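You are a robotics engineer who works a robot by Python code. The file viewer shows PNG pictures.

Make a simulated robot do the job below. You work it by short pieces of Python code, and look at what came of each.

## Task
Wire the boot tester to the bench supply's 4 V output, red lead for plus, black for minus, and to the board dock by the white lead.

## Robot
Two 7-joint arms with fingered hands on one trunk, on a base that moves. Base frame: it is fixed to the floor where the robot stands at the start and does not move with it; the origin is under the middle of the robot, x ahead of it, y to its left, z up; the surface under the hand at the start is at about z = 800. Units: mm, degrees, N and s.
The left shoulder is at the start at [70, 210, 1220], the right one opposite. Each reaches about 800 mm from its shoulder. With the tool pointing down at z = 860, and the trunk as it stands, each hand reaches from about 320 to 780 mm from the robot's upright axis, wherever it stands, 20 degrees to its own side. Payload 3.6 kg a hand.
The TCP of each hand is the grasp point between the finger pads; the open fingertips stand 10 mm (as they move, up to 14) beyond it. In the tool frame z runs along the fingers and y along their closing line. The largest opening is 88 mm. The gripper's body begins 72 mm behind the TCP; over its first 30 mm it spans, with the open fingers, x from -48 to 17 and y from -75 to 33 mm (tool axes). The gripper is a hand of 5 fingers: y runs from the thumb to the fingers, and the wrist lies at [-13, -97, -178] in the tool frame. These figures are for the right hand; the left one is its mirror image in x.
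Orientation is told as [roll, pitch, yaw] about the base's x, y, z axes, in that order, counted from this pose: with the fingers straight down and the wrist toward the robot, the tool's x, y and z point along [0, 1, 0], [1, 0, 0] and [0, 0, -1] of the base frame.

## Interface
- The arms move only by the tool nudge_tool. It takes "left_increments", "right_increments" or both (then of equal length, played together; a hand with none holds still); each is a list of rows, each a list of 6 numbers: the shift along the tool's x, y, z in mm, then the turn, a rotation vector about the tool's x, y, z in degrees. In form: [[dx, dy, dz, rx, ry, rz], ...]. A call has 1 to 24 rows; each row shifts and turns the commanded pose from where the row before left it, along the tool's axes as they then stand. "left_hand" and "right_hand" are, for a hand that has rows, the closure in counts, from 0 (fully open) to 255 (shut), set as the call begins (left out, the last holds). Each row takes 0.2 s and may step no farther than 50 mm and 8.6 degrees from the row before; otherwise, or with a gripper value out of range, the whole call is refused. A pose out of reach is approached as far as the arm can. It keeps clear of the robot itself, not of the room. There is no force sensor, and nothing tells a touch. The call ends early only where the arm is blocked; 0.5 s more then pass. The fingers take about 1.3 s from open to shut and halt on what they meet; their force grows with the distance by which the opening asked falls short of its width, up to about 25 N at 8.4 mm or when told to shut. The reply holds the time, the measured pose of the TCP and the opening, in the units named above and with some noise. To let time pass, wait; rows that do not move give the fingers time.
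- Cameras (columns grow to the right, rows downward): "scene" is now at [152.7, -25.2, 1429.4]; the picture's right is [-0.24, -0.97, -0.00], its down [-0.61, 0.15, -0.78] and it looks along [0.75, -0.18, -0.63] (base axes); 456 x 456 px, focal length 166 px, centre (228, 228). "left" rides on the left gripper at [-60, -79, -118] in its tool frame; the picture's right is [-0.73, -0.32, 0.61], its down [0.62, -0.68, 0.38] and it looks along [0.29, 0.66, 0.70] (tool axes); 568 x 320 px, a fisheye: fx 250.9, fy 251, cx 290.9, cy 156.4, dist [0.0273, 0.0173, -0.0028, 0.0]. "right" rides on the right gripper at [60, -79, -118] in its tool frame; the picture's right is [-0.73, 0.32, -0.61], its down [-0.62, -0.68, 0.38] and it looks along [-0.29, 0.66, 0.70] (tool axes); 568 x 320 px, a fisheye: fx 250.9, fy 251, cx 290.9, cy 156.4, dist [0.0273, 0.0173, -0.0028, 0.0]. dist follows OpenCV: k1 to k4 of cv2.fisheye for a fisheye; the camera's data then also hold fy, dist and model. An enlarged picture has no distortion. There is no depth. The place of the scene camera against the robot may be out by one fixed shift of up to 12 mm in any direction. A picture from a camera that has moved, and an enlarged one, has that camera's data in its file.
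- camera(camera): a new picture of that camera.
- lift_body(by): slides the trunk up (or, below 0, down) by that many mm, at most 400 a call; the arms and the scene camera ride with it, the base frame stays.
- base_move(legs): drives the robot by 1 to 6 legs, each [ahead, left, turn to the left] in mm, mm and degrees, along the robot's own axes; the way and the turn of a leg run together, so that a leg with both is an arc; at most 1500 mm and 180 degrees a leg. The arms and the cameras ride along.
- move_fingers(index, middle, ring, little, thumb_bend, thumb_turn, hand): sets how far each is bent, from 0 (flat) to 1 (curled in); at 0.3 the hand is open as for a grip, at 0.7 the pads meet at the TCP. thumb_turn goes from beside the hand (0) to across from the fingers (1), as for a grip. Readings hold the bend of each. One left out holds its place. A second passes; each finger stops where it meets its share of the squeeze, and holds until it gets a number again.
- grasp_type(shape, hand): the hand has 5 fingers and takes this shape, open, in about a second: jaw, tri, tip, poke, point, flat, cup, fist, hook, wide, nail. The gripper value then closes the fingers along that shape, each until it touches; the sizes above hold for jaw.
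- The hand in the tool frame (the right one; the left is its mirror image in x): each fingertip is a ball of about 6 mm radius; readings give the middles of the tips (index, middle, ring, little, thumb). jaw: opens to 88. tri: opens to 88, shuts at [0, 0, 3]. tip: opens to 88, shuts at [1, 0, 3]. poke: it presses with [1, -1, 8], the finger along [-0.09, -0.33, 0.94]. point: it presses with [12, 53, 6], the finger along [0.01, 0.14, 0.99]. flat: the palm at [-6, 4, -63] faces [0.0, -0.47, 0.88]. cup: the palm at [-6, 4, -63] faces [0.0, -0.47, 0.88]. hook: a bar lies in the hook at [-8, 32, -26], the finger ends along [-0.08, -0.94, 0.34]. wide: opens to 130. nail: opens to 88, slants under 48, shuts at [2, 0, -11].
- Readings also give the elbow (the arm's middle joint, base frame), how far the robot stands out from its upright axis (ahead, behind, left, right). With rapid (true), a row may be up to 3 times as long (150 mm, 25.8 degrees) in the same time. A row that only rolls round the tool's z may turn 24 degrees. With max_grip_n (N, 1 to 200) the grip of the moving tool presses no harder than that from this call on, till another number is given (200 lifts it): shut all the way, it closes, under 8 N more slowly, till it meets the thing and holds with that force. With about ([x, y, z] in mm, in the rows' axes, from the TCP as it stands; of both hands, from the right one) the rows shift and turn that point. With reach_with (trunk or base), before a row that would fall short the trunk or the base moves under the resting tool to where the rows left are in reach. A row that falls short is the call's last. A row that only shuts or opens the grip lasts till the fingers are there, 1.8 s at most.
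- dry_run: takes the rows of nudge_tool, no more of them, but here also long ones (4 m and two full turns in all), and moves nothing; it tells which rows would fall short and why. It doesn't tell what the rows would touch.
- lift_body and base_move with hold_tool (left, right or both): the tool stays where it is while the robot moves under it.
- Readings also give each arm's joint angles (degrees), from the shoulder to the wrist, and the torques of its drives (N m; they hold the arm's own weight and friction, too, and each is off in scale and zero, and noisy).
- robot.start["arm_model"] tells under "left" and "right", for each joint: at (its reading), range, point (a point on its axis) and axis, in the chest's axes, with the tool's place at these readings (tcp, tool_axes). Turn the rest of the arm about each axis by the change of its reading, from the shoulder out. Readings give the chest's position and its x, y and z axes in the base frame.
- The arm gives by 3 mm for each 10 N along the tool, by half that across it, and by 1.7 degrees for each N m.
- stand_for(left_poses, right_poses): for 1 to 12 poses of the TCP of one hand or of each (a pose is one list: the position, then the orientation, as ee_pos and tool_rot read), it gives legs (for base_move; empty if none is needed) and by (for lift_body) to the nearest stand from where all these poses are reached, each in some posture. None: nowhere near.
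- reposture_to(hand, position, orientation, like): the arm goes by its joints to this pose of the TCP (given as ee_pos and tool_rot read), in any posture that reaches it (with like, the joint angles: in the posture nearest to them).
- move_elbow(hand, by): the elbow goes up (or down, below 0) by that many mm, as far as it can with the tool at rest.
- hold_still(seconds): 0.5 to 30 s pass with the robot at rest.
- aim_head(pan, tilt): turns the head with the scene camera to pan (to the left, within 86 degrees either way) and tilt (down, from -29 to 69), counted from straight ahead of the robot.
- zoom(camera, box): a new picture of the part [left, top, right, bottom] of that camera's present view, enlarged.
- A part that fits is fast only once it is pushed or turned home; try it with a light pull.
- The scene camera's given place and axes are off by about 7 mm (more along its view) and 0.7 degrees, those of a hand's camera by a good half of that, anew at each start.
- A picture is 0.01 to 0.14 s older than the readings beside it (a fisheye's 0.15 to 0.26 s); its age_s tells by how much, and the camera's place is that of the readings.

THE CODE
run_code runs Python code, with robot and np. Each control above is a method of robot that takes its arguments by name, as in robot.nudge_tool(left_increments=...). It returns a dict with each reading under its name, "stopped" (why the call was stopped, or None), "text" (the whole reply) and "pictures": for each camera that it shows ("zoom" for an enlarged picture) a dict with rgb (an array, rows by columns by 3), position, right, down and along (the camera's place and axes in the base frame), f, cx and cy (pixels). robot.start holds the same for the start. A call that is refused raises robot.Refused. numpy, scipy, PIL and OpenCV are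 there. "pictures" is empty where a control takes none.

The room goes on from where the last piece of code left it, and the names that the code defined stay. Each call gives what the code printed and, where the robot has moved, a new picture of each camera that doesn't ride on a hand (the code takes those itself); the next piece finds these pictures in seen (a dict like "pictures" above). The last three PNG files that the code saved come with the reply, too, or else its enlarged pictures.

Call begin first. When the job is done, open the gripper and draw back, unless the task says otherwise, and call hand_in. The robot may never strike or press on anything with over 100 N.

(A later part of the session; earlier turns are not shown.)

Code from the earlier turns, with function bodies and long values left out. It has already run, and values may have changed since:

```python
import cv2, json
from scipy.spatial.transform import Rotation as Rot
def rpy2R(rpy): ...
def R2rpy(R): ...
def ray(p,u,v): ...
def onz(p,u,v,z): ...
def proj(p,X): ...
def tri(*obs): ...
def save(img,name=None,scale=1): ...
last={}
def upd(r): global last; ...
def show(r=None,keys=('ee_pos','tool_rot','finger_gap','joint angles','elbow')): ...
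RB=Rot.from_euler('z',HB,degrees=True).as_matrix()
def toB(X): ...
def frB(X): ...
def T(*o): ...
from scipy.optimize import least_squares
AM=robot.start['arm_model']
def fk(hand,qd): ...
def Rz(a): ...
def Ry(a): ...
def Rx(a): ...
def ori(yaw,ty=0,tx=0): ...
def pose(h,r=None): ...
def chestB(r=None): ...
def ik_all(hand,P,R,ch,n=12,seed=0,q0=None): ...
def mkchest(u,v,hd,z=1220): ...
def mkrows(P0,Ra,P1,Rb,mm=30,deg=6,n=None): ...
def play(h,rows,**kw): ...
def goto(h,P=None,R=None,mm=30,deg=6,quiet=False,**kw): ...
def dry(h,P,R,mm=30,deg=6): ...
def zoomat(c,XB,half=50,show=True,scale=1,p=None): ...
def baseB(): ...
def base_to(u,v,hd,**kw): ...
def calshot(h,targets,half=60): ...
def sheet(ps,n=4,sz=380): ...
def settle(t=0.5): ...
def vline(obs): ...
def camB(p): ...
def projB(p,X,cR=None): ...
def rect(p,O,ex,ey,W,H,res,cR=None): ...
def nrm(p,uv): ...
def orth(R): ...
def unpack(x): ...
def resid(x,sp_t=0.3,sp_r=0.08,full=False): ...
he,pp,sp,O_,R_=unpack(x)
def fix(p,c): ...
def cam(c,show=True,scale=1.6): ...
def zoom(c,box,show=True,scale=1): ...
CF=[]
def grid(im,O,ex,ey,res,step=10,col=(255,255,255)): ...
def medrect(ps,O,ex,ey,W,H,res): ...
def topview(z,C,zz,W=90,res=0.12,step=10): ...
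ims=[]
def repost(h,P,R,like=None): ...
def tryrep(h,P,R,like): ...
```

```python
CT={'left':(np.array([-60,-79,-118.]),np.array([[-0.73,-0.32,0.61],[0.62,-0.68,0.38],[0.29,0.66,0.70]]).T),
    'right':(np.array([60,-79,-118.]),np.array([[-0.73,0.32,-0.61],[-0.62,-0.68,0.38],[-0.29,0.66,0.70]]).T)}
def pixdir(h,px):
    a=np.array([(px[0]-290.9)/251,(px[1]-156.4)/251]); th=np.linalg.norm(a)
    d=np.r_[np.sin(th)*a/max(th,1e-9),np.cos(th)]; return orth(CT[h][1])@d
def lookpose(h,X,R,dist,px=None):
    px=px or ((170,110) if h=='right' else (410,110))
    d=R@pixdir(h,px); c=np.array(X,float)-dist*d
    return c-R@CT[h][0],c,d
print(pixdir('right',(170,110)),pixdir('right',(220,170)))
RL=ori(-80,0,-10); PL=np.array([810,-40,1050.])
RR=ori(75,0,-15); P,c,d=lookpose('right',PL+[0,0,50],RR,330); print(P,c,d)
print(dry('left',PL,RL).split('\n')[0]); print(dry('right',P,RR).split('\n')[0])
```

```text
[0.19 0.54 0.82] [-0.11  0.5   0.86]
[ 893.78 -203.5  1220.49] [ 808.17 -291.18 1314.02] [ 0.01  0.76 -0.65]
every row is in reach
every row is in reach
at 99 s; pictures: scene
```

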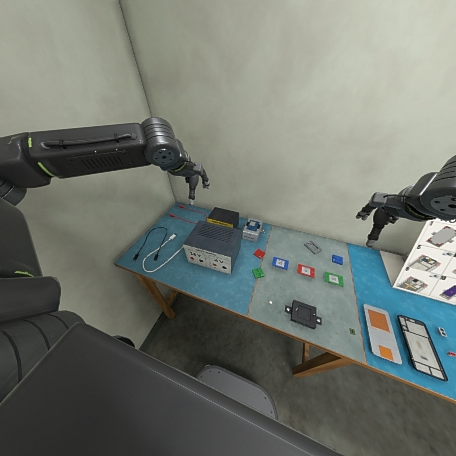

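```python
RL=ori(-80,0,-10); PL=np.array([810,-20,1050.])
RR=ori(88,0,-22); P,c,d=lookpose('right',PL+[0,0,40],RR,340,(255,55)); print(P,c,d)
print(dry('left',PL,RL).split('\n')[0]); t=dry('right',P,RR).split('\n')[0]; print(t)
goto('left',PL,RL,left_hand=215)
print(last['stands out'])
if 'every' in t: goto('right',P,RR)
settle()
pr=cam('right')
def handview(z,h='left',W=160,res=0.2,y=10):
    Pq,Rq=pose(h); O=Pq+Rq@np.array([-80,y,-130]); ex=Rq[:,0];ey=Rq[:,2]
    im=rect(z,O,ex,ey,W,W,res)[0]
    return grid(im,(-80,0,-130),(1,0,0),(0,0,1),res)
z=zoomat('right',PL+[0,0,45],65,False); save(handview(z),'hand')
print(last['left_fingertips'],pose('left')[1].T@(camB(z)[0]-pose('left')[0]))
```

```text
[ 889.63 -236.14 1084.47] [ 825.57 -351.42 1164.28] [-0.05  0.97 -0.22]
every row is in reach
every row is in reach
left at [ 810.02  -22.34 1049.1 ] err [ 0.02 -2.34 -0.9 ] ang 0.32 q [94.8, 55.7, -98.9, 82.7, 136.0, -60.6, -67.1] elb [ 523.  207. 1229.] gap 13.2
[604.0, 267.0, 514.0, 517.0]
right at [ 888.58 -234.46 1083.2 ] err [-1.05  1.68 -1.27] ang 0.4 q [84.5, 18.7, -78.5, 50.9, 132.4, -64.3, -67.4] elb [ 635. -521. 1199.] gap 88.0
[[-7.3, 14.0, 4.7], [6.9, 13.0, 3.9], [20.4, -6.1, -45.7], [32.0, -6.7, -52.3], [-0.4, -14.1, 3.0]] [-47.18 341.13 -56.25]
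at 107 s; pictures: scene, p026_right.png, p027_hand.png
```

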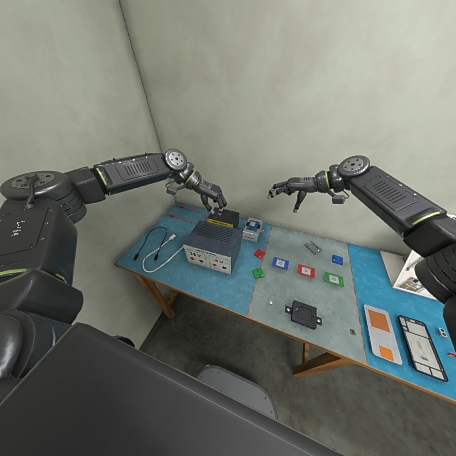

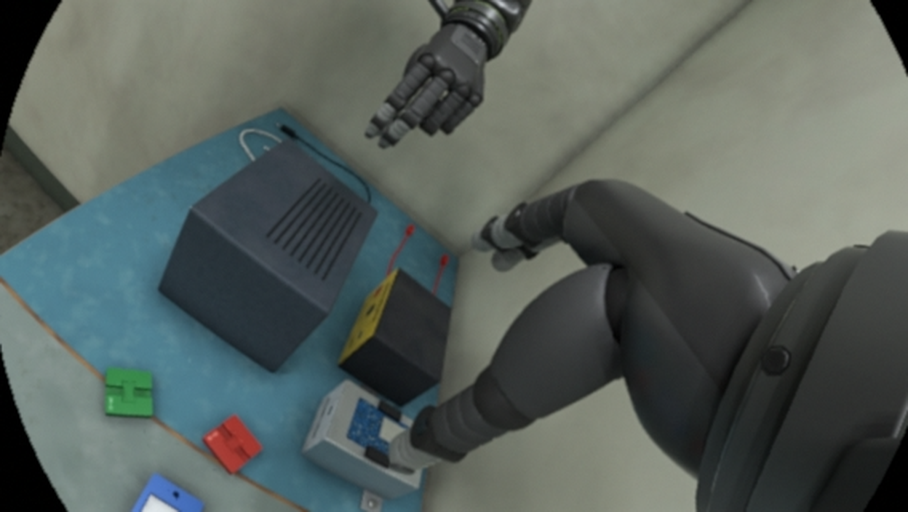

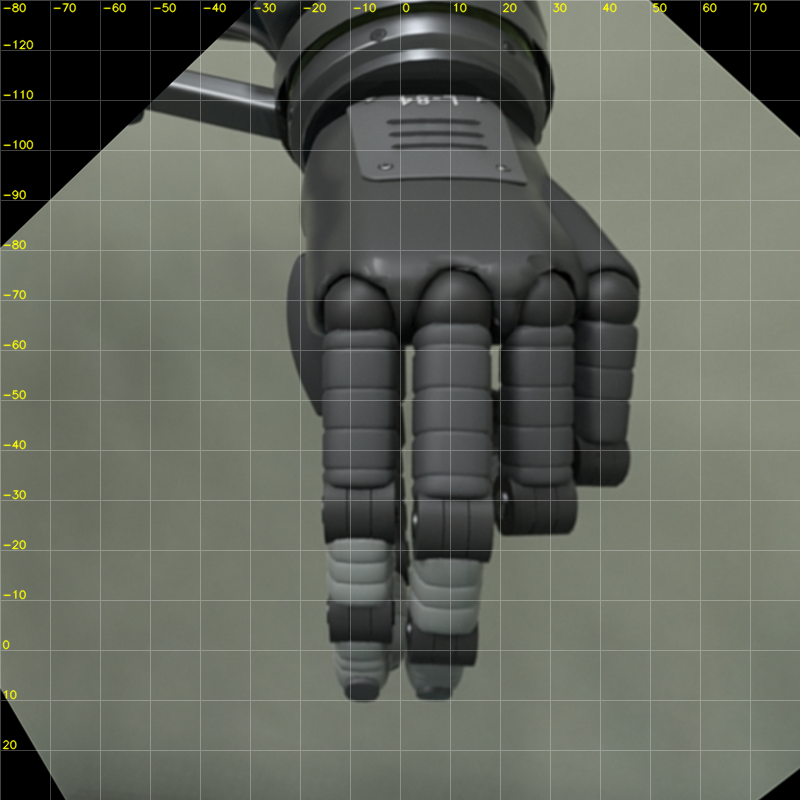

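```python
r=upd(robot.move_fingers(ring=0,little=0,hand='left')); settle()
print(last['left_fingertips'],last['left_bend'],last['left_shape'],last['left_finger_gap'])
z=zoomat('right',PL+[0,0,45],65,False); a=handview(z)
upd(robot.aim_head(pan=20,tilt=35))
zs=zoomat('scene',PL+[0,0,45],30,False)
Pq,Rq=pose('left'); O=Pq+Rq@np.array([20,-100,-130]); b=grid(rect(zs,O,Rq[:,1],Rq[:,2],220,160,0.2)[0],(0,-100,-130),(0,1,0),(0,0,1),0.2)
save(a,'hand'); save(zs['rgb'],'side',1.5)
# tester top height
p=CF[8]; O=(935.5,110,900); save(grid(medrect([CF[i] for i in (0,2,4,8,17,26,32,35,38,43)],O,(0,-1,0),(0,0,-1),165,50,0.15),O,(0,-1,0),(0,0,-1),0.15),'ttop')
```

```text
[[-7.3, 14.0, 4.7], [6.9, 13.0, 3.9], [23.4, 24.8, -9.6], [33.7, 17.8, -22.3], [0.8, -13.7, 3.1]] [0.63, 0.63, 0.58, 0.67, 0.64, 1.0] fingers 12.8
at 110 s; pictures: scene, p028_hand.png, p029_side.png, p030_ttop.png
```

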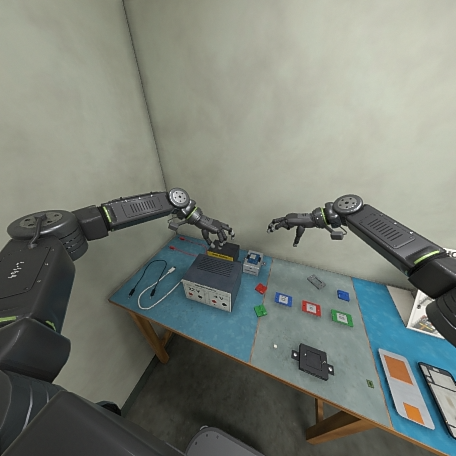

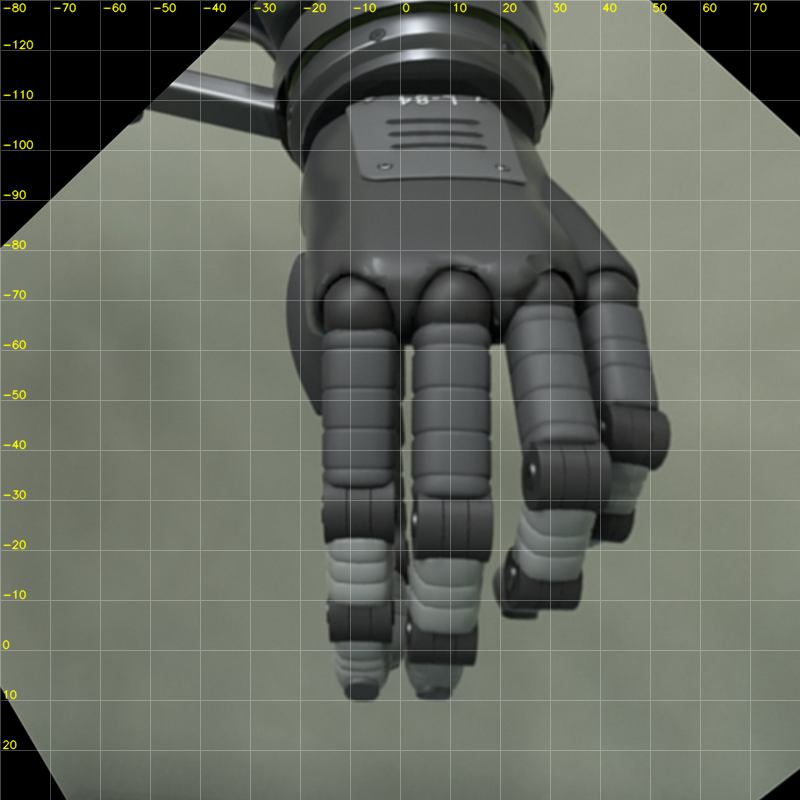

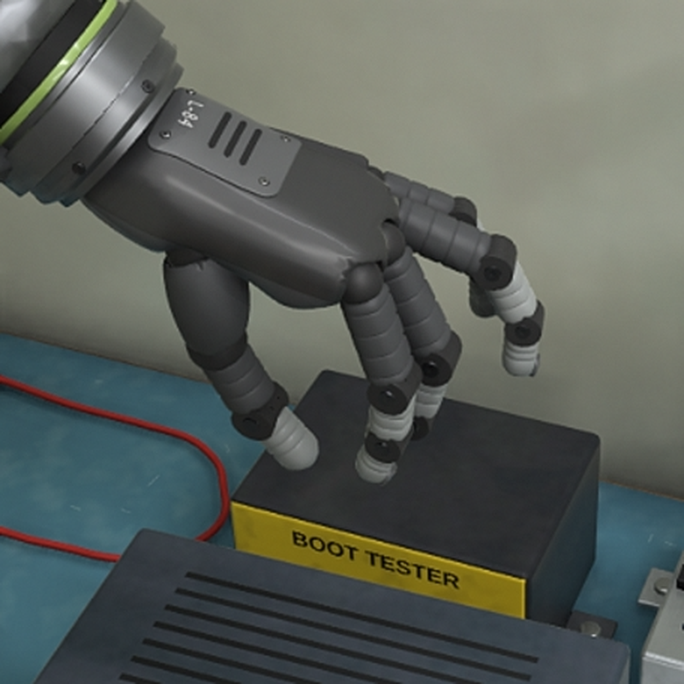

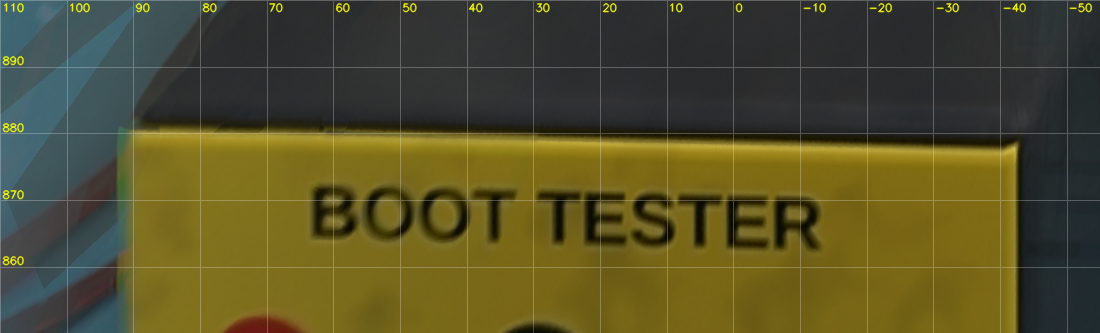

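```python
for i in range(3):
    r=upd(robot.move_fingers(ring=0,little=0,hand='left'))
    print(last['left_fingertips'],last['left_bend'],last['left_shape'],last['left_finger_gap'])
print(r['text'][-300:])
settle()
z=zoomat('right',PL+[0,0,45],65,False); a=handview(z)
zs=zoomat('scene',PL+[0,0,45],30,False)
save(a,'hand'); save(zs['rgb'],'side',1.5)
```

```text
[[-7.3, 14.0, 4.7], [6.9, 13.0, 3.9], [27.4, 80.5, -17.7], [45.5, 63.7, -29.2], [0.2, -13.2, 2.3]] [0.63, 0.63, 0.03, 0.0, 0.65, 1.0] fingers 12.9
[[-7.3, 14.0, 4.7], [6.9, 13.0, 3.9], [27.2, 82.1, -20.5], [44.9, 65.0, -31.4], [0.2, -13.2, 2.3]] [0.63, 0.63, 0.0, 0.0, 0.65, 1.0] fingers 12.9
[[-7.3, 14.0, 4.7], [6.9, 13.0, 3.9], [27.2, 82.1, -20.5], [44.2, 63.4, -31.2], [0.2, -13.2, 2.3]] [0.63, 0.63, 0.0, 0.0, 0.65, 1.0] fingers 12.9
 1196.5]
trunk travel left (down, up): [-757.0, 183.0]
robot x, y, heading: [157.8, -319.2, -19.9]
stands out: [685.0, 267.0, 516.0, 353.0]
chest position: [163.8, -319.0, 1222.6]
chest axes: [[0.9388, -0.3444, -0.0036], [0.3444, 0.9388, -0.0008], [0.0037, -0.0004, 1.0]]
head pan, tilt: [19.9, 35.0]
at 114 s; pictures: scene, p031_hand.png, p032_side.png
```

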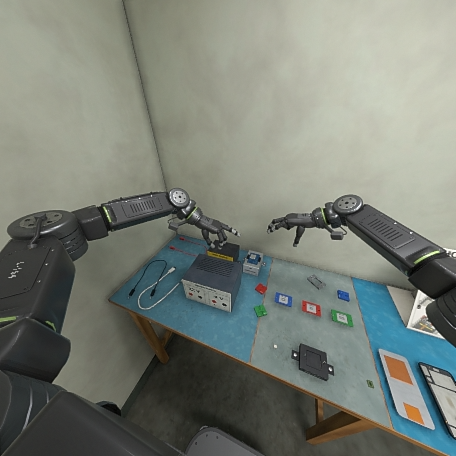

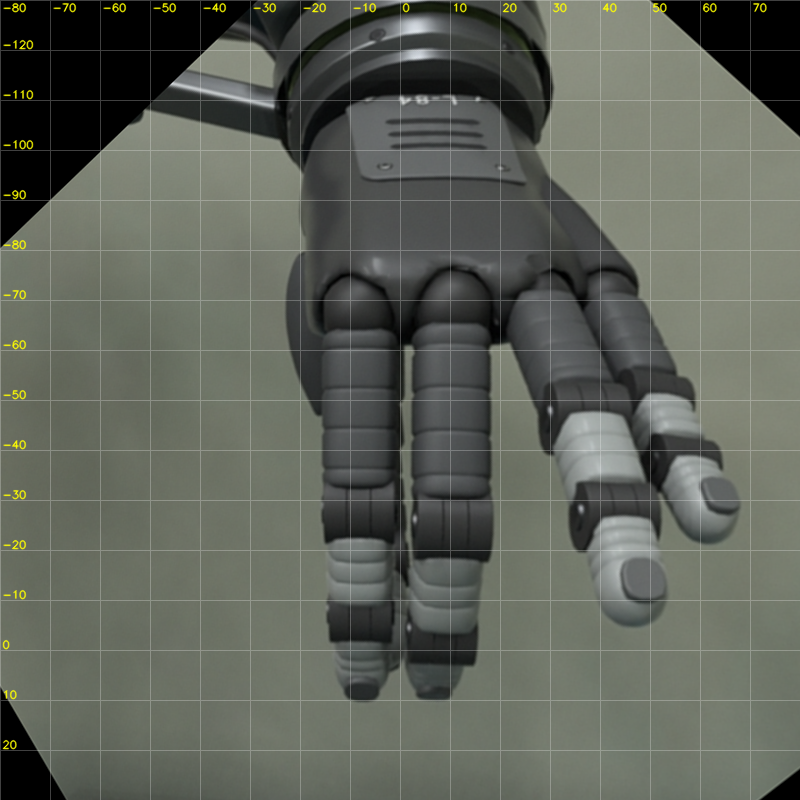

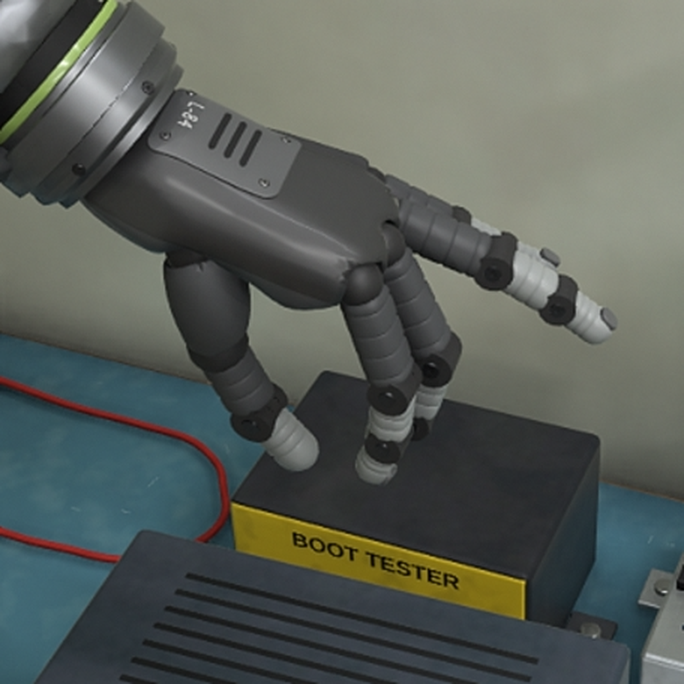

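```python
goto('right',(800,-420,1130),ori(60,0,-10))
goto('left',(700,-20,1050),ori(-90,25,0)); settle()
pl=cam('left')
upd(robot.aim_head(pan=0,tilt=60)); s=cam('scene',False)
zs=zoom('scene',[60,130,400,400],scale=1.8)
```

```text
right at [ 799.74 -420.88 1130.7 ] err [-0.26 -0.88  0.7 ] ang 0.18 q [100.3, 60.6, -91.3, 100.5, 114.3, -52.6, -24.7] elb [ 506. -704. 1252.] gap 88.0
left at [ 697.05  -19.74 1051.8 ] err [-2.95  0.26  1.8 ] ang 0.32 q [98.8, 79.9, -100.3, 126.6, 103.8, -46.0, -58.1] elb [ 407.  264. 1231.] gap 12.9
at 120 s; pictures: scene, p033_left.png, p034_zscene.png
```

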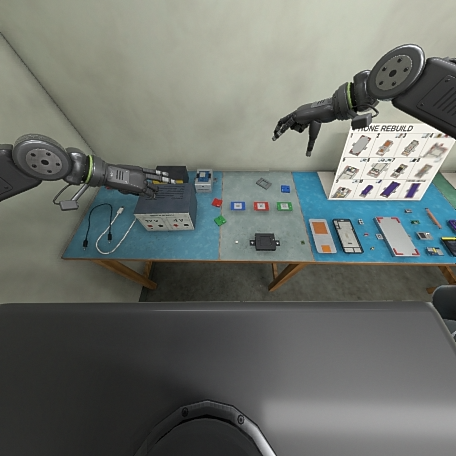

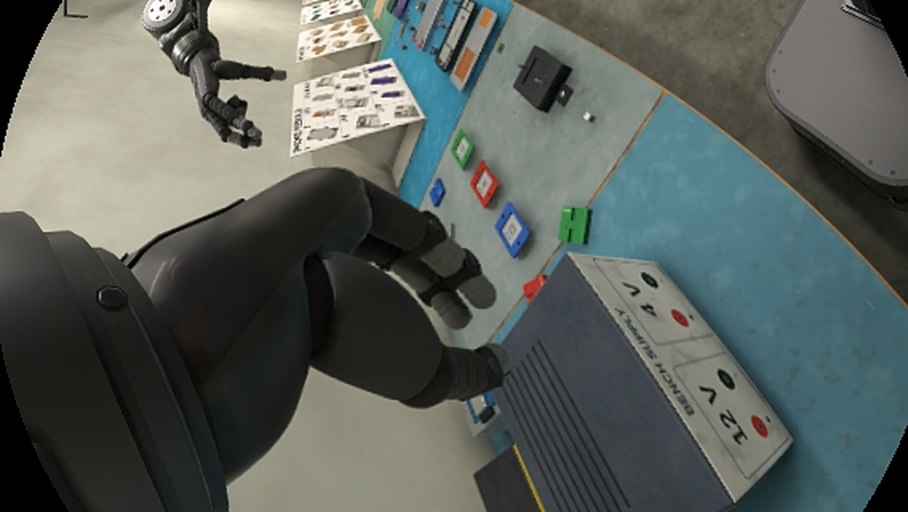

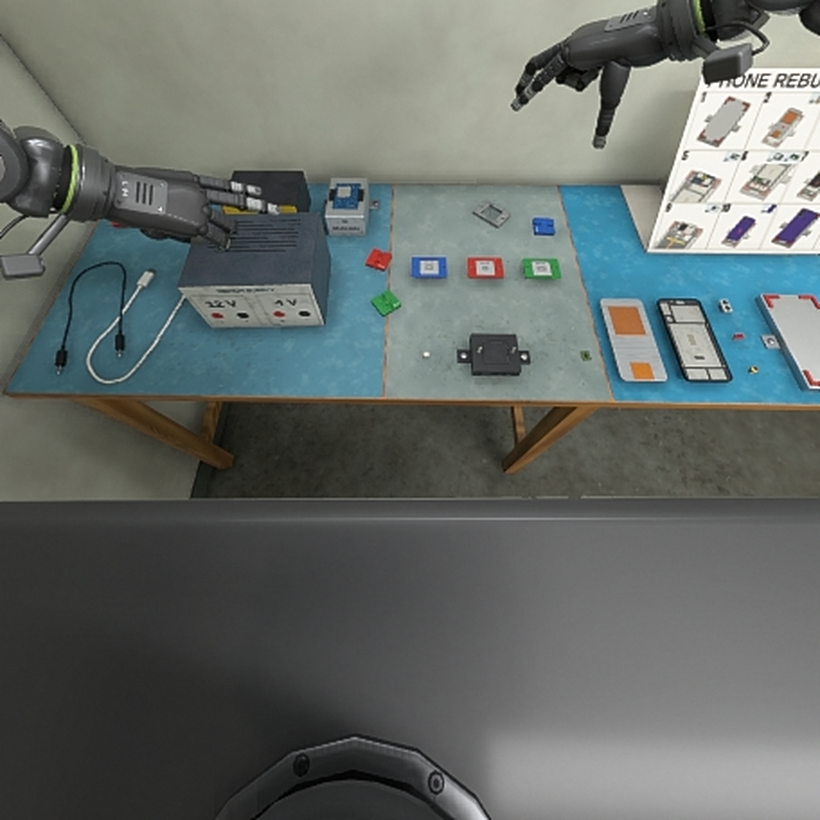

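```python
print('legs',toB(onz(zs,505/1.8,472/1.8,0)),toB(onz(zs,230/1.8,468/1.8,0)), 'wall',toB(onz(zs,192/1.8,497/1.8,0)),toB(onz(zs,212/1.8,440/1.8,0)))
SUP=[zoomat('left',(723,-55,850),55,False),zoomat('left',(721,45,850),55,False)]
goto('left',(690,-20,1040),ori(-90,50,0)); settle()
pl=cam('left')
goto('left',(680,-20,1000),ori(-60,10,-10)); settle()
SUP+=[zoomat('left',(723,-55,850),55,False)]
pl2=cam('left')
```

```text
legs [ 622.23 -569.62    0.  ] [629.46 344.74   0.  ] wall [539.9  447.07   0.  ] [720.88 427.4    0.  ]
left at [ 690.38  -19.03 1037.7 ] err [ 0.38  0.97 -2.3 ] ang 0.36 q [90.3, 91.0, -104.9, 139.2, 70.1, -21.5, -52.9] elb [ 349.  276. 1214.] gap 12.9
left at [ 679.09  -19.94 1001.2 ] err [-0.91  0.06  1.2 ] ang 0.41 q [88.5, 84.5, -102.2, 131.4, 84.6, -32.1, -19.2] elb [ 385.  269. 1216.] gap 12.9
at 125 s; pictures: scene, p035_left.png, p036_left.png
```

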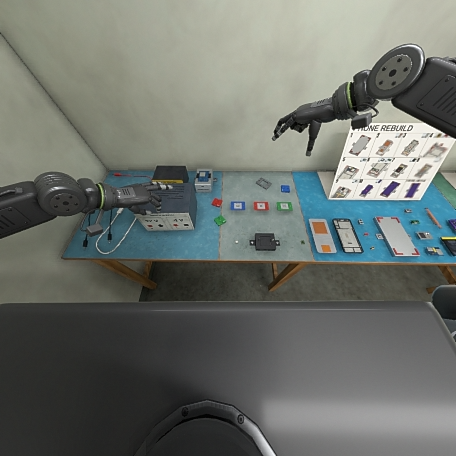

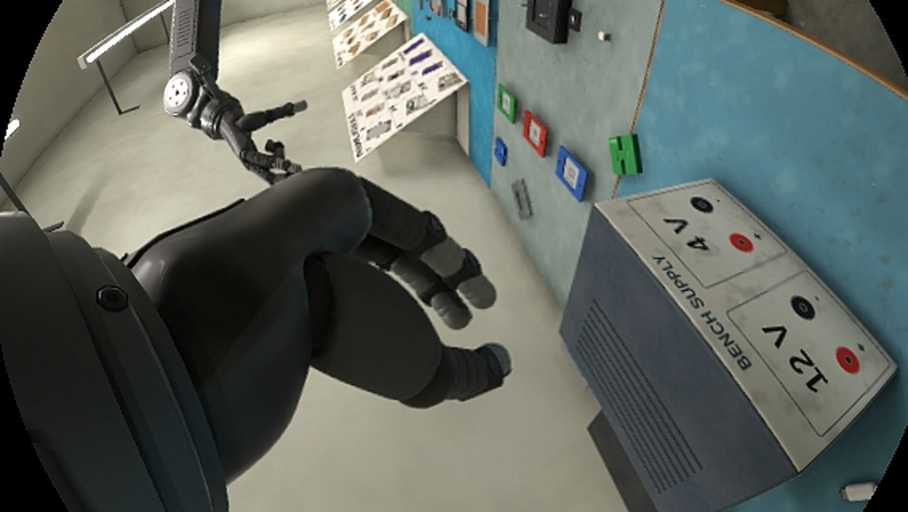

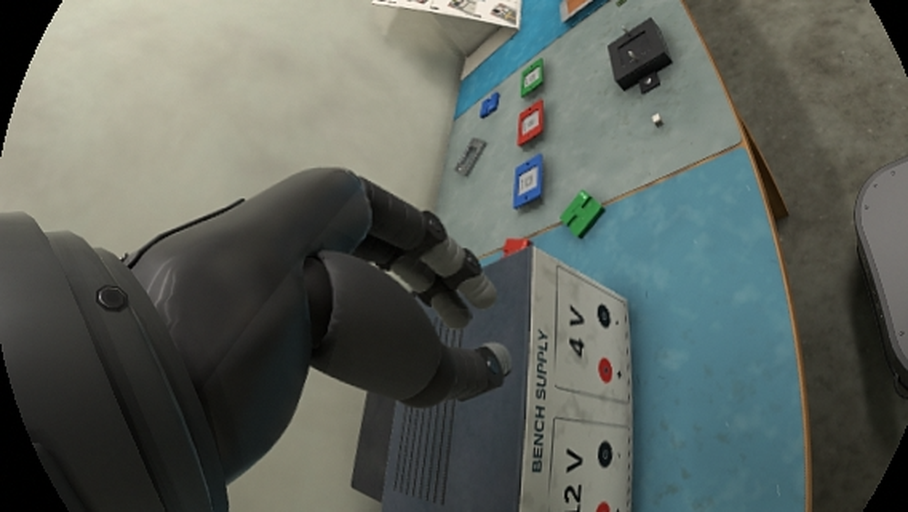

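```python
goto('left',(690,-20,1020),ori(-75,40,0)); settle()
SUP+=[zoomat('left',(723,-55,850),55,False)]
goto('left',(700,-40,1060),ori(-100,-15,0)); settle()
pl=cam('left')
def blobs(p,C,ex,ey,kind,W=30,res=0.1):
    O=np.array(C,float)-np.array(ex)*W/2-np.array(ey)*W/2
    im,m,uv=rect(p,O,ex,ey,W,W,res); f=im.astype(float)
    if kind=='red': k=(f[...,0]>1.6*f[...,1])&(f[...,0]>50)
    else:
        g=f.sum(2); k=(g<0.45*np.median(g[m]))&m if False else (g<0.45*np.percentile(g[m],80))&m
    cs,_=cv2.findContours(k.astype(np.uint8),cv2.RETR_EXTERNAL,cv2.CHAIN_APPROX_NONE)
    c=max(cs,key=cv2.contourArea); (cx,cy),ax,an=cv2.fitEllipse(c)
    X=O+np.array(ex)*cx*res+np.array(ey)*cy*res
    return X,np.array(ax)*res,projB(p,X)[0]
for nm,C,kind in [('S+',(723,-35,840),'red'),('S-',(724,-77,840),'blk')]:
    obs=[]
    for p in (SUP[0],SUP[2],SUP[3]):
        X,ax,uv=blobs(p,C,(0,-1,0),(0,0,-1),kind,W=36); print(nm,X,ax); obs.append((p,*uv))
    print(nm,T(*obs))
```

```text
left at [ 691.31  -20.07 1020.8 ] err [ 1.31 -0.07  0.8 ] ang 0.22 q [86.4, 84.9, -100.8, 141.4, 46.8, -35.4, -13.4] elb [ 380.  274. 1212.] gap 12.9
left at [ 701.    -40.57 1060.4 ] err [ 1.   -0.57  0.4 ] ang 0.22 q [99.9, 54.6, -101.4, 94.3, 134.8, -81.0, -61.1] elb [ 525.  202. 1248.] gap 12.9
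S+ [723.   -37.17 843.21] [17.01 18.18]
S+ [723.   -37.05 844.22] [17.38 18.13]
S+ [723.   -36.88 842.78] [17.49 18.16]
S+ (array([723.11, -37.08, 843.22]), [0.1, 0.5, 0.4])
S- [724.   -78.67 843.52] [16.73 18.04]
S- [724.   -78.7  844.33] [17.18 18.  ]
S- [724.   -78.66 842.93] [17.3  18.05]
S- (array([724.47, -79.02, 842.81]), [0.1, 0.5, 0.4])
at 130 s; pictures: scene, p037_left.png
```

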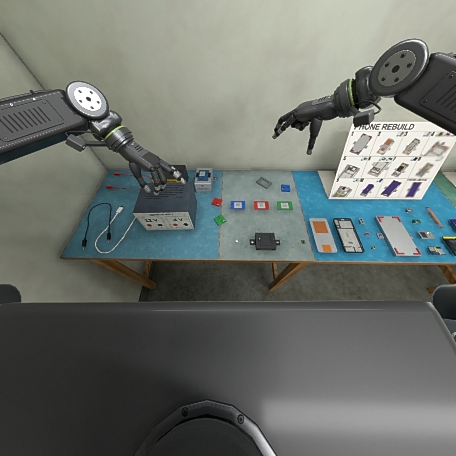

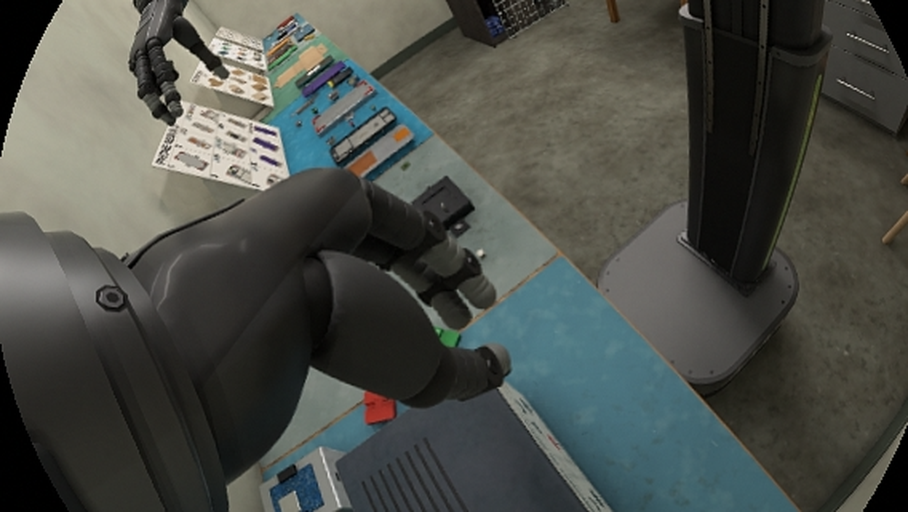

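```python
def ik1(hand,P,R,ch,q0):
    cp,cR=ch; Pc=cR.T@(np.array(P)-cp)-np.array([4.4,0,-1.5]); Rc=cR.T@R
    rg=np.array(AM[hand]['range']); mid=rg.mean(1); half=(rg[:,1]-rg[:,0])/2
    def f(q):
        p,Rr,_=fk(hand,q)
        return np.r_[(p-Pc),np.degrees(Rot.from_matrix(Rr@Rc.T).as_rotvec())*3,1.0*((q-mid)/half)**4]
    s_=least_squares(f,np.clip(q0,rg[:,0]+.1,rg[:,1]-.1),bounds=(rg[:,0],rg[:,1]),max_nfev=80)
    pts=fk(hand,s_.x)[2]
    return s_.x,np.linalg.norm(s_.fun[:6]),float(np.min(half-np.abs(s_.x-mid))),cp+cR@pts[3]
qL=np.array([95,55,-99,83,110,-55,-30.]);qR=np.array([85,19,-78,51,132,-64,-67.])
RO=ori(88,0,-22); PO=lookpose('right',(930,50,842),RO,300,(225,90)); print(PO)
for st in [(420,-220,0,1220),(420,-220,0,1120),(450,-150,0,1220),(450,-150,-15,1220),(440,-200,-15,1150),(440,-200,15,1150),(380,-200,0,1120)]:
    ch=mkchest(*st); print('stand',st)
    for nm,h,P,R,q0 in [('r2','left',(961,334,813),ori(0),qL),('T+','left',(905,71,846),ori(-90,0,-20),qL),('TU','left',(910,-17,846),ori(-90,0,0),qL),('wA','left',(822,239,813),ori(-103),qL),('b2','left',(690,237,813),ori(108),qL),('obs','right',PO[0],RO,qR)]:
        q_,e,m,el=ik1(h,P,R,ch,q0); print('  ',nm,np.round(q_),'err',round(e,1),'marg',round(m),np.round(el))
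```

```text
(array([1007.3 , -110.75,  878.93]), array([ 943.24, -226.04,  958.74]), array([-0.04,  0.92, -0.39]))
stand (420, -220, 0, 1220)
   r2 [ 41.  62. -57.  52.  97. -33. -26.] err 0.0 marg 48 [ 608.  251. 1106.]
   T+ [  51.   55.  -72.   63.  138.  -72. -106.] err 0.0 marg 9 [ 646.  227. 1102.]
   TU [ 61.  51. -84.  85. 111. -55. -72.] err 0.0 marg 26 [ 676.  213. 1121.]
   wA [  64.   67. -100.   60.  134.  -75. -128.] err 0.0 marg 6 [ 616.  263. 1152.]
   b2 [  95.   79. -147.  120.   48.  -81.  166.] err 4.6 marg 0 [ 561.  290. 1203.]
   obs [ 60.  -1. -63.  35. 111. -55. -81.] err 0.0 marg 22 [ 759. -400. 1079.]
stand (420, -220, 0, 1120)
   r2 [ 55.  74. -68.  67.  93. -39. -12.] err 0.0 marg 42 [ 585.  278. 1065.]
   T+ [ 64.  64. -78.  77. 141. -72. -95.] err 0.0 marg 9 [ 632.  255. 1056.]
   TU [ 79.  57. -92.  94. 117. -59. -64.] err 0.0 marg 22 [ 675.  232. 1082.]
   wA [  91.   76. -116.   73.  134.  -80. -118.] err 0.0 marg 1 [ 587.  282. 1108.]
   b2 [-32. 123. -16. 133.  64. -70. 171.] err 0.0 marg 1 [ 595.  254. 1239.]
   obs [ 68.   8. -68.  54. 111. -55. -62.] err 0.0 marg 26 [ 776. -443. 1015.]
stand (450, -150, 0, 1220)
   r2 [ 33.  71. -59.  78.  71. -28.  11.] err 0.0 marg 53 [ 598.  342. 1124.]
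   T+ [ 39.  56. -60.  82. 127. -62. -94.] err 0.0 marg 19 [ 649.  302. 1081.]
   TU [ 59.  48. -84.  95.  99. -50. -56.] err 0.0 marg 31 [ 713.  271. 1109.]
   wA [  54.   74.  -88.   83.  125.  -65. -113.] err 0.0 marg 16 [ 609.  348. 1155.]
   b2 [  93.   77. -147.  128.   49.  -81.  172.] err 24.1 marg 0 [ 604.  356. 1200.]
   obs [ 54.  17. -64.  61. 109. -54. -72.] err 0.0 marg 27 [ 768. -425. 1054.]
stand (450, -150, -15, 1220)
   r2 [  6.  92. -57.  84.  73.  -4.  30.] err 0.0 marg 55 [ 665.  330. 1210.]
   T+ [  -2.   72.  -25.   92.  135.  -57. -100.] err 0.0 marg 24 [ 666.  309. 1113.]
   TU [ 40.  70. -66. 107.  98. -45. -54.] err 0.0 marg 36 [ 731.  282. 1126.]
   wA [  40.   93.  -89.   89.  142.  -55. -127.] err 0.0 marg 22 [ 657.  332. 1210.]
   b2 [  78.  102. -139.  134.   38.  -81.  172.] err 18.2 marg 0 [ 599.  343. 1208.]
   obs [ 63. -14. -70.  22. 119. -63. -92.] err 0.1 marg 9 [ 742. -341. 1099.]
stand (440, -200, -15, 1150)
   r2 [ 56.  98. -94.  80. 118. -18. -20.] err 0.0 marg 46 [ 625.  288. 1157.]
   T+ [-20.  77.   2.  92. 137. -67. -96.] err 0.0 marg 14 [ 641.  274. 1075.]
   TU [ 48.  80. -67. 110. 110. -52. -61.] err 0.0 marg 29 [ 700.  258. 1107.]
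   wA [  47.  100.  -87.   85.  140.  -69. -126.] err 0.0 marg 12 [ 622.  288. 1168.]
   b2 [ 30. 111. -88. 139.  46. -77. 172.] err 0.0 marg 0 [ 595.  284. 1224.]
   obs [ 70. -19. -73.  23. 121. -62. -82.] err 0.1 marg 4 [ 742. -369. 1065.]
stand (440, -200, 15, 1150)
   r2 [ 62.  51. -71.  60.  82. -42. -10.] err 0.0 marg 39 [ 581.  284. 1057.]
   T+ [ 69.  40. -86.  66. 138. -72. -96.] err 0.0 marg 9 [ 633.  252. 1061.]
   TU [ 78.  32. -94.  82. 115. -59. -66.] err 0.0 marg 22 [ 673.  225. 1089.]
   wA [  85.   52. -114.   67.  136.  -77. -118.] err 0.0 marg 4 [ 591.  293. 1121.]
   b2 [ 108.   59. -147.  124.   63.  -81.  163.] err 21.7 marg 0 [ 546.  312. 1181.]
   obs [ 53.  36. -59.  83. 103. -48. -51.] err 0.0 marg 33 [ 812. -484. 1007.]
stand (380, -200, 0, 1120)
   r2 [ 60.  66. -69.  60.  90. -42. -11.] err 0.0 marg 39 [ 581.  280. 1054.]
   T+ [ 68.  56. -81.  67. 141. -74. -95.] err 0.0 marg 7 [ 630.  249. 1051.]
   TU [ 80.  48. -93.  83. 119. -61. -67.] err 0.0 marg 20 [ 668.  222. 1081.]
   wA [  90.   68. -116.   67.  137.  -80. -117.] err 0.0 marg 1 [ 586.  286. 1107.]
   b2 [-42. 128.  -4. 128.  72. -69. 171.] err 0.0 marg 1 [ 594.  255. 1239.]
   obs [ 72.  -0. -66.  31. 117. -63. -76.] err 0.0 marg 18 [ 743. -382. 1040.]
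at 130 s; pictures: none, as the robot has not moved
```

```python
upd(robot.grasp_type(shape='fist',hand='right'))
goto('right',(720,-420,1080),ori(60,0,-15))
upd(robot.grasp_type(shape='tri',hand='left'))
goto('left',(720,0,1060),ori(-20,0,0)); settle()
base_to(430,-205,0); settle()
upd(robot.aim_head(pan=30,tilt=45))
show()
goto('left',(900,250,1000),ori(0,0,0)); settle()
print(last['stands out'],baseB())
pl=cam('left')
```

```text
right at [ 720.93 -419.38 1079.8 ] err [ 0.93  0.62 -0.2 ] ang 0.14 q [93.9, 75.4, -92.5, 122.3, 106.8, -40.2, -19.8] elb [ 442. -740. 1224.] gap 0.0
left at [ 720.41    2.02 1059.3 ] err [ 0.41  2.02 -0.7 ] ang 0.22 q [113.8, 74.8, -111.9, 128.3, 73.1, -56.5, 39.0] elb [ 430.  258. 1249.] gap 81.2
base (array([ 434.93, -200.69]), 0.3000000000000007) L [ 897.08   40.64 1059.2 ] R [ 895.96 -380.42 1079.6 ]
left {'ee_pos': [851.5, -275.1, 1060.6], 'tool_rot': [0.1, 0.1, -40.6], 'finger_gap': 81.2, 'joint angles': [113.9, 74.7, -111.9, 128.3, 73.1, -56.6, 38.9], 'elbow': [668.5, 67.2, 1248.1]}
right {'ee_pos': [703.9, -670.2, 1080.1], 'tool_rot': [-0.1, -14.9, 39.6], 'finger_gap': 0.0, 'joint angles': [94.0, 75.3, -92.4, 122.1, 107.0, -40.5, -19.9], 'elbow': [330.6, -871.9, 1220.8]}
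base [337.1, -340.3, -20.2] chest [337.9, -344.2, 1216.3] out [527.0, 267.0, 568.0, 566.0] t 142.4
left at [902.08 251.97 997.6 ] err [ 2.08  1.97 -2.4 ] ang 0.2 q [104.4, 92.5, -111.2, 108.7, 74.2, -48.5, 21.5] elb [ 516.  314. 1209.] gap 81.2
[534.0, 267.0, 577.0, 565.0] (array([ 434.93, -200.69]), 0.3000000000000007)
at 145 s; pictures: scene, p038_left.png
```

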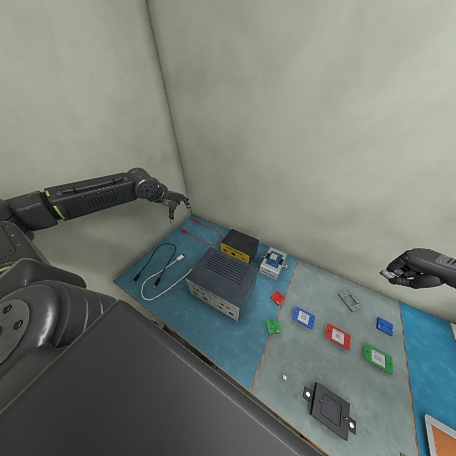

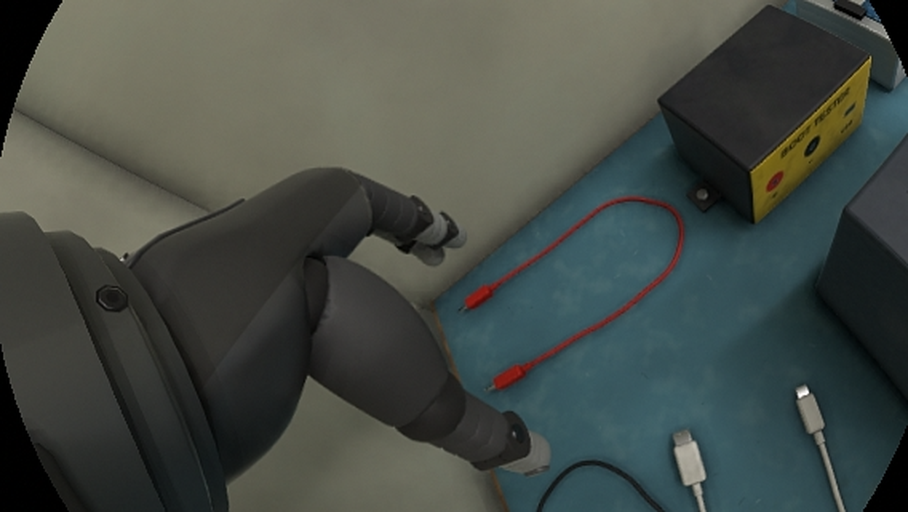

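```python
ab=np.radians(-0.77); TEX=np.array([np.sin(ab),-np.cos(ab),0]); TN=np.array([np.cos(ab),np.sin(ab)*1,0])
def Tface(v): return np.array([935.53+0.0134*(v-30),v,842.3])
print(pp[1],TEX)
z=zoomat('left',Tface(71),35,False); print(blobs(z,Tface(71.3),TEX,(0,0,-1),'red',36)[:2], blobs(z,Tface(29.3),TEX,(0,0,-1),'blk',30)[:2])
ZT=803.5
za=zoomat('left',(980,300,808),60,False)
save(topview(za,(1000,320),ZT+5.5,160,0.2),'red')
def topfish(p,O,W,H,res,z):
    j,i=np.meshgrid(np.arange(int(W/res)),np.arange(int(H/res)))
    X=np.stack([O[0]-i*res,O[1]-j*res,np.full(i.shape,z)],-1)
    o,Rc=camB(p); c=(X-o)@Rc
    r=np.hypot(c[...,0],c[...,1])+1e-9; th=np.arctan2(r,c[...,2]); k=p['dist']
    td=th*(1+k[0]*th**2+k[1]*th**4+k[2]*th**6)
    u=(p['cx']+p['f']*td*c[...,0]/r-0.5).astype(np.float32); v=(p['cy']+p['fy']*td*c[...,1]/r-0.5).astype(np.float32)
    im=cv2.remap(p['rgb'],u,v,cv2.INTER_CUBIC)
    return grid(im,(O[0],O[1],z),(0,-1,0),(-1,0,0),res,step=20)
save(topfish(pl,(1120,440),400,360,0.4,ZT+2),'map')
```

```text
[-9.47 -0.77 -0.43] [-0.01 -1.    0.  ]
(array([936.1 ,  72.25, 841.09]), array([18.06, 18.07])) (array([935.53,  30.35, 841.13]), array([17.74, 17.9 ]))
at 147 s; pictures: p039_red.png, p040_map.png
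```

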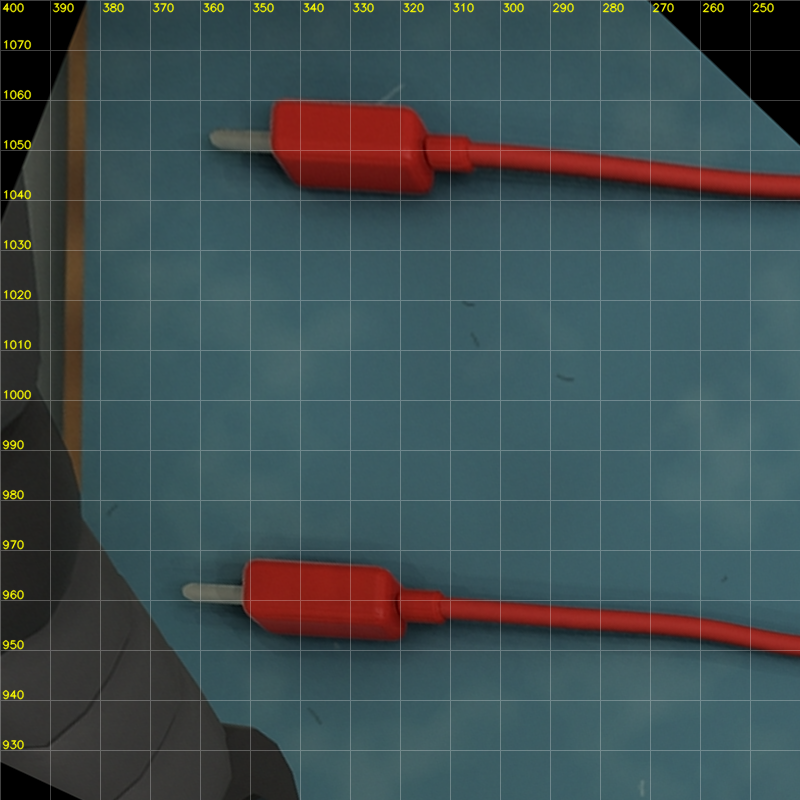

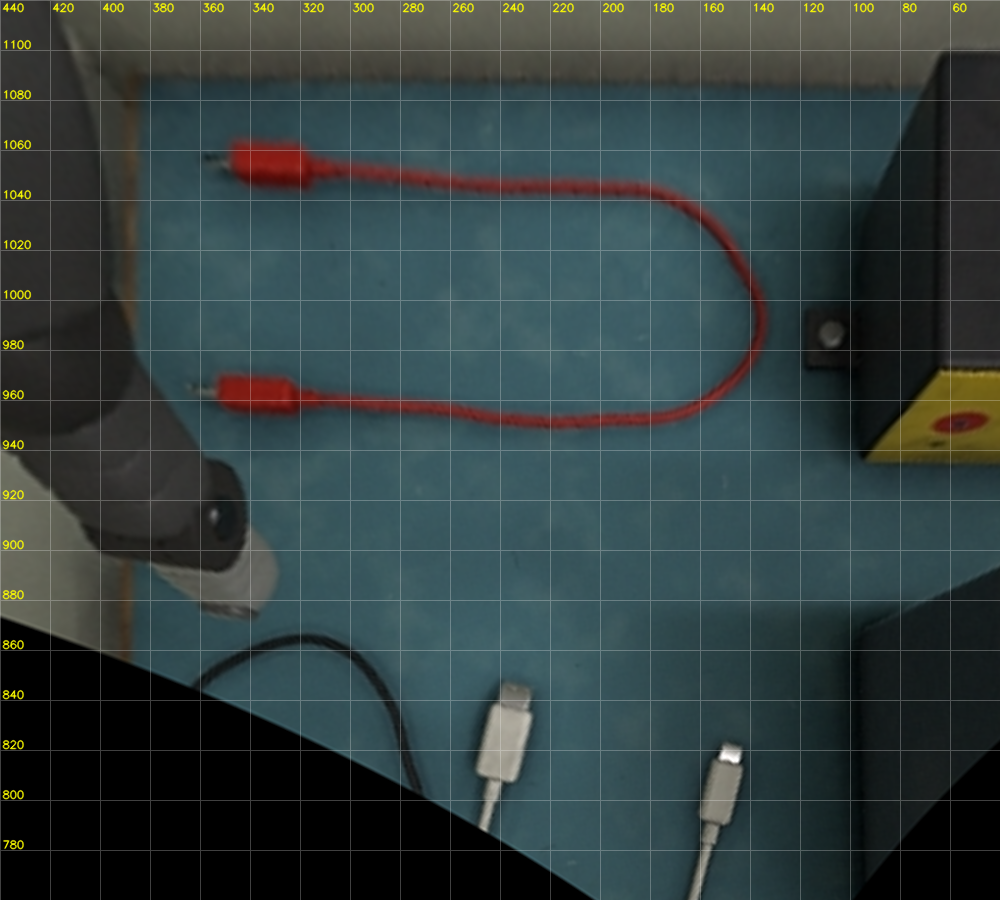

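```python
goto('left',(958,320,900),ori(-3.7,0,0),left_hand=165); settle()
print(last['stands out'],baseB(),last['left_fingertips'])
pl=cam('left')
zb=zoomat('left',(975,310,808),70,False)
save(topview(zb,(1000,320),ZT+5.5,160,0.2),'red')
def planefit(p1,p2,C,W,zs,res=0.25):
    out=[]
    for zz in zs:
        O=(C[0]+W/2,C[1]+W/2,zz); ims=[];mm=True
        for p in (p1,p2):
            im,m,_=rect(p,O,(0,-1,0),(-1,0,0),W,W,res); g=cv2.cvtColor(im,cv2.COLOR_RGB2GRAY).astype(np.float32)
            ims.append(cv2.GaussianBlur(g,(0,0),1.5)-cv2.GaussianBlur(g,(0,0),8))
        sh,resp=cv2.phaseCorrelate(ims[0],ims[1],cv2.createHanningWindow(ims[0].shape[::-1],cv2.CV_32F))
        out.append((zz,round(-sh[1]*res,2),round(-sh[0]*res,2),round(resp,2)))
    return out
print(planefit(za,zb,(1005,295),50,[800,802,804,806]))
```

```text
left at [956.04 319.55 901.7 ] err [-1.96 -0.45  1.7 ] ang 0.3 q [89.0, 76.9, -116.2, 77.0, 103.5, -26.5, -10.5] elb [ 597.  300. 1206.] gap 30.0
[578.0, 267.0, 587.0, 565.0] (array([ 434.93, -200.69]), 0.3000000000000007) [[-7.0, 21.2, 4.2], [6.4, 20.9, 3.5], [20.6, -6.0, -45.5], [29.7, -7.1, -52.4], [-0.8, -22.3, 2.0]]
[(800, 2.1, -0.61, 0.79), (802, 1.98, -0.37, 0.86), (804, 1.89, 0.04, 0.86), (806, 1.88, 0.4, 0.85)]
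at 151 s; pictures: scene, p041_left.png, p042_red.png
```

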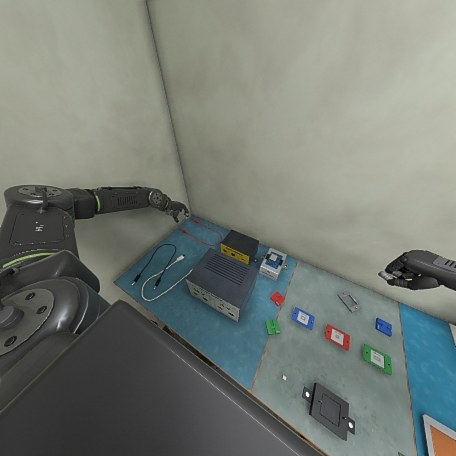

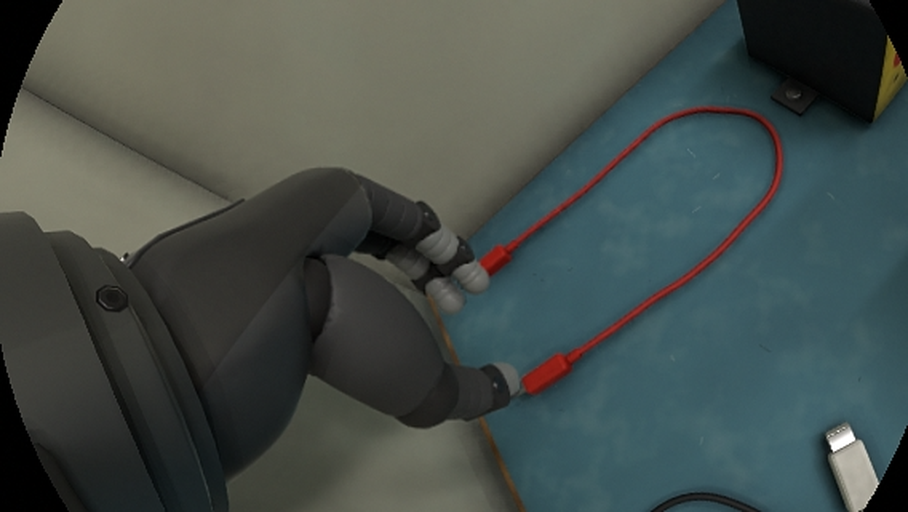

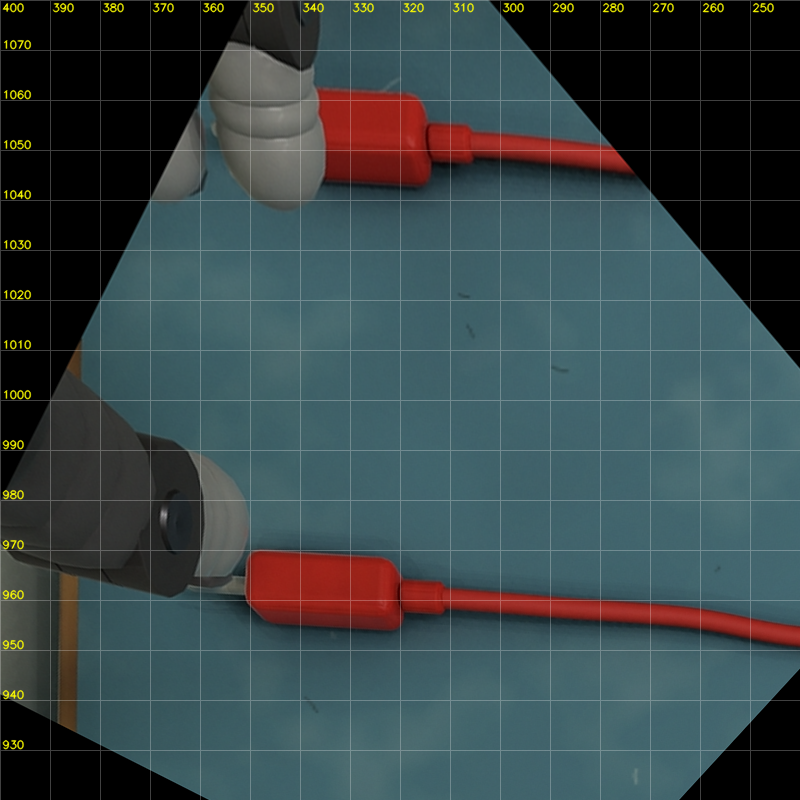

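```python
def fine(h,P,R,tol=0.4,n=3,**kw):
    for i in range(n):
        goto(h,P,R,mm=10,deg=3,quiet=True,**kw); settle()
        e=pose(h)[0]-np.array(P)
        if np.linalg.norm(e)<tol: break
    P1,R1=pose(h); print(h,'fine',P1,'err',e,'rot',np.degrees(Rot.from_matrix(R1@R.T).as_rotvec()),'it',i+1,'gap',last[h+'_finger_gap'])
fine('left',(962,331,840),ori(-3.7))
print(last['stands out'],baseB())
pl=cam('left')
zc=zoomat('left',(965,315,808),70,False)
save(topview(zc,(965,320),ZT+5.5,100,0.125),'red')
print(planefit(za,zc,(1005,295),40,[800,802,804,806]))
print(planefit(zb,zc,(1005,295),40,[800,802,804,806]))
```

```text
left fine [962.83 330.2  838.7 ] err [ 0.83 -0.8  -1.3 ] rot [ 0.22  0.29 -0.1 ] it 3 gap 30.1
[585.0, 267.0, 599.0, 565.0] (array([ 434.93, -200.69]), 0.3000000000000007)
[(800, 1.89, 0.05, 0.67), (802, 1.35, 0.6, 0.66), (804, 0.88, 1.03, 0.67), (806, 0.45, 1.43, 0.68)]
[(800, -0.17, 0.79, 0.67), (802, -0.52, 0.82, 0.7), (804, -0.99, 0.98, 0.72), (806, -1.35, 0.99, 0.7)]
at 156 s; pictures: scene, p043_left.png, p044_red.png
```

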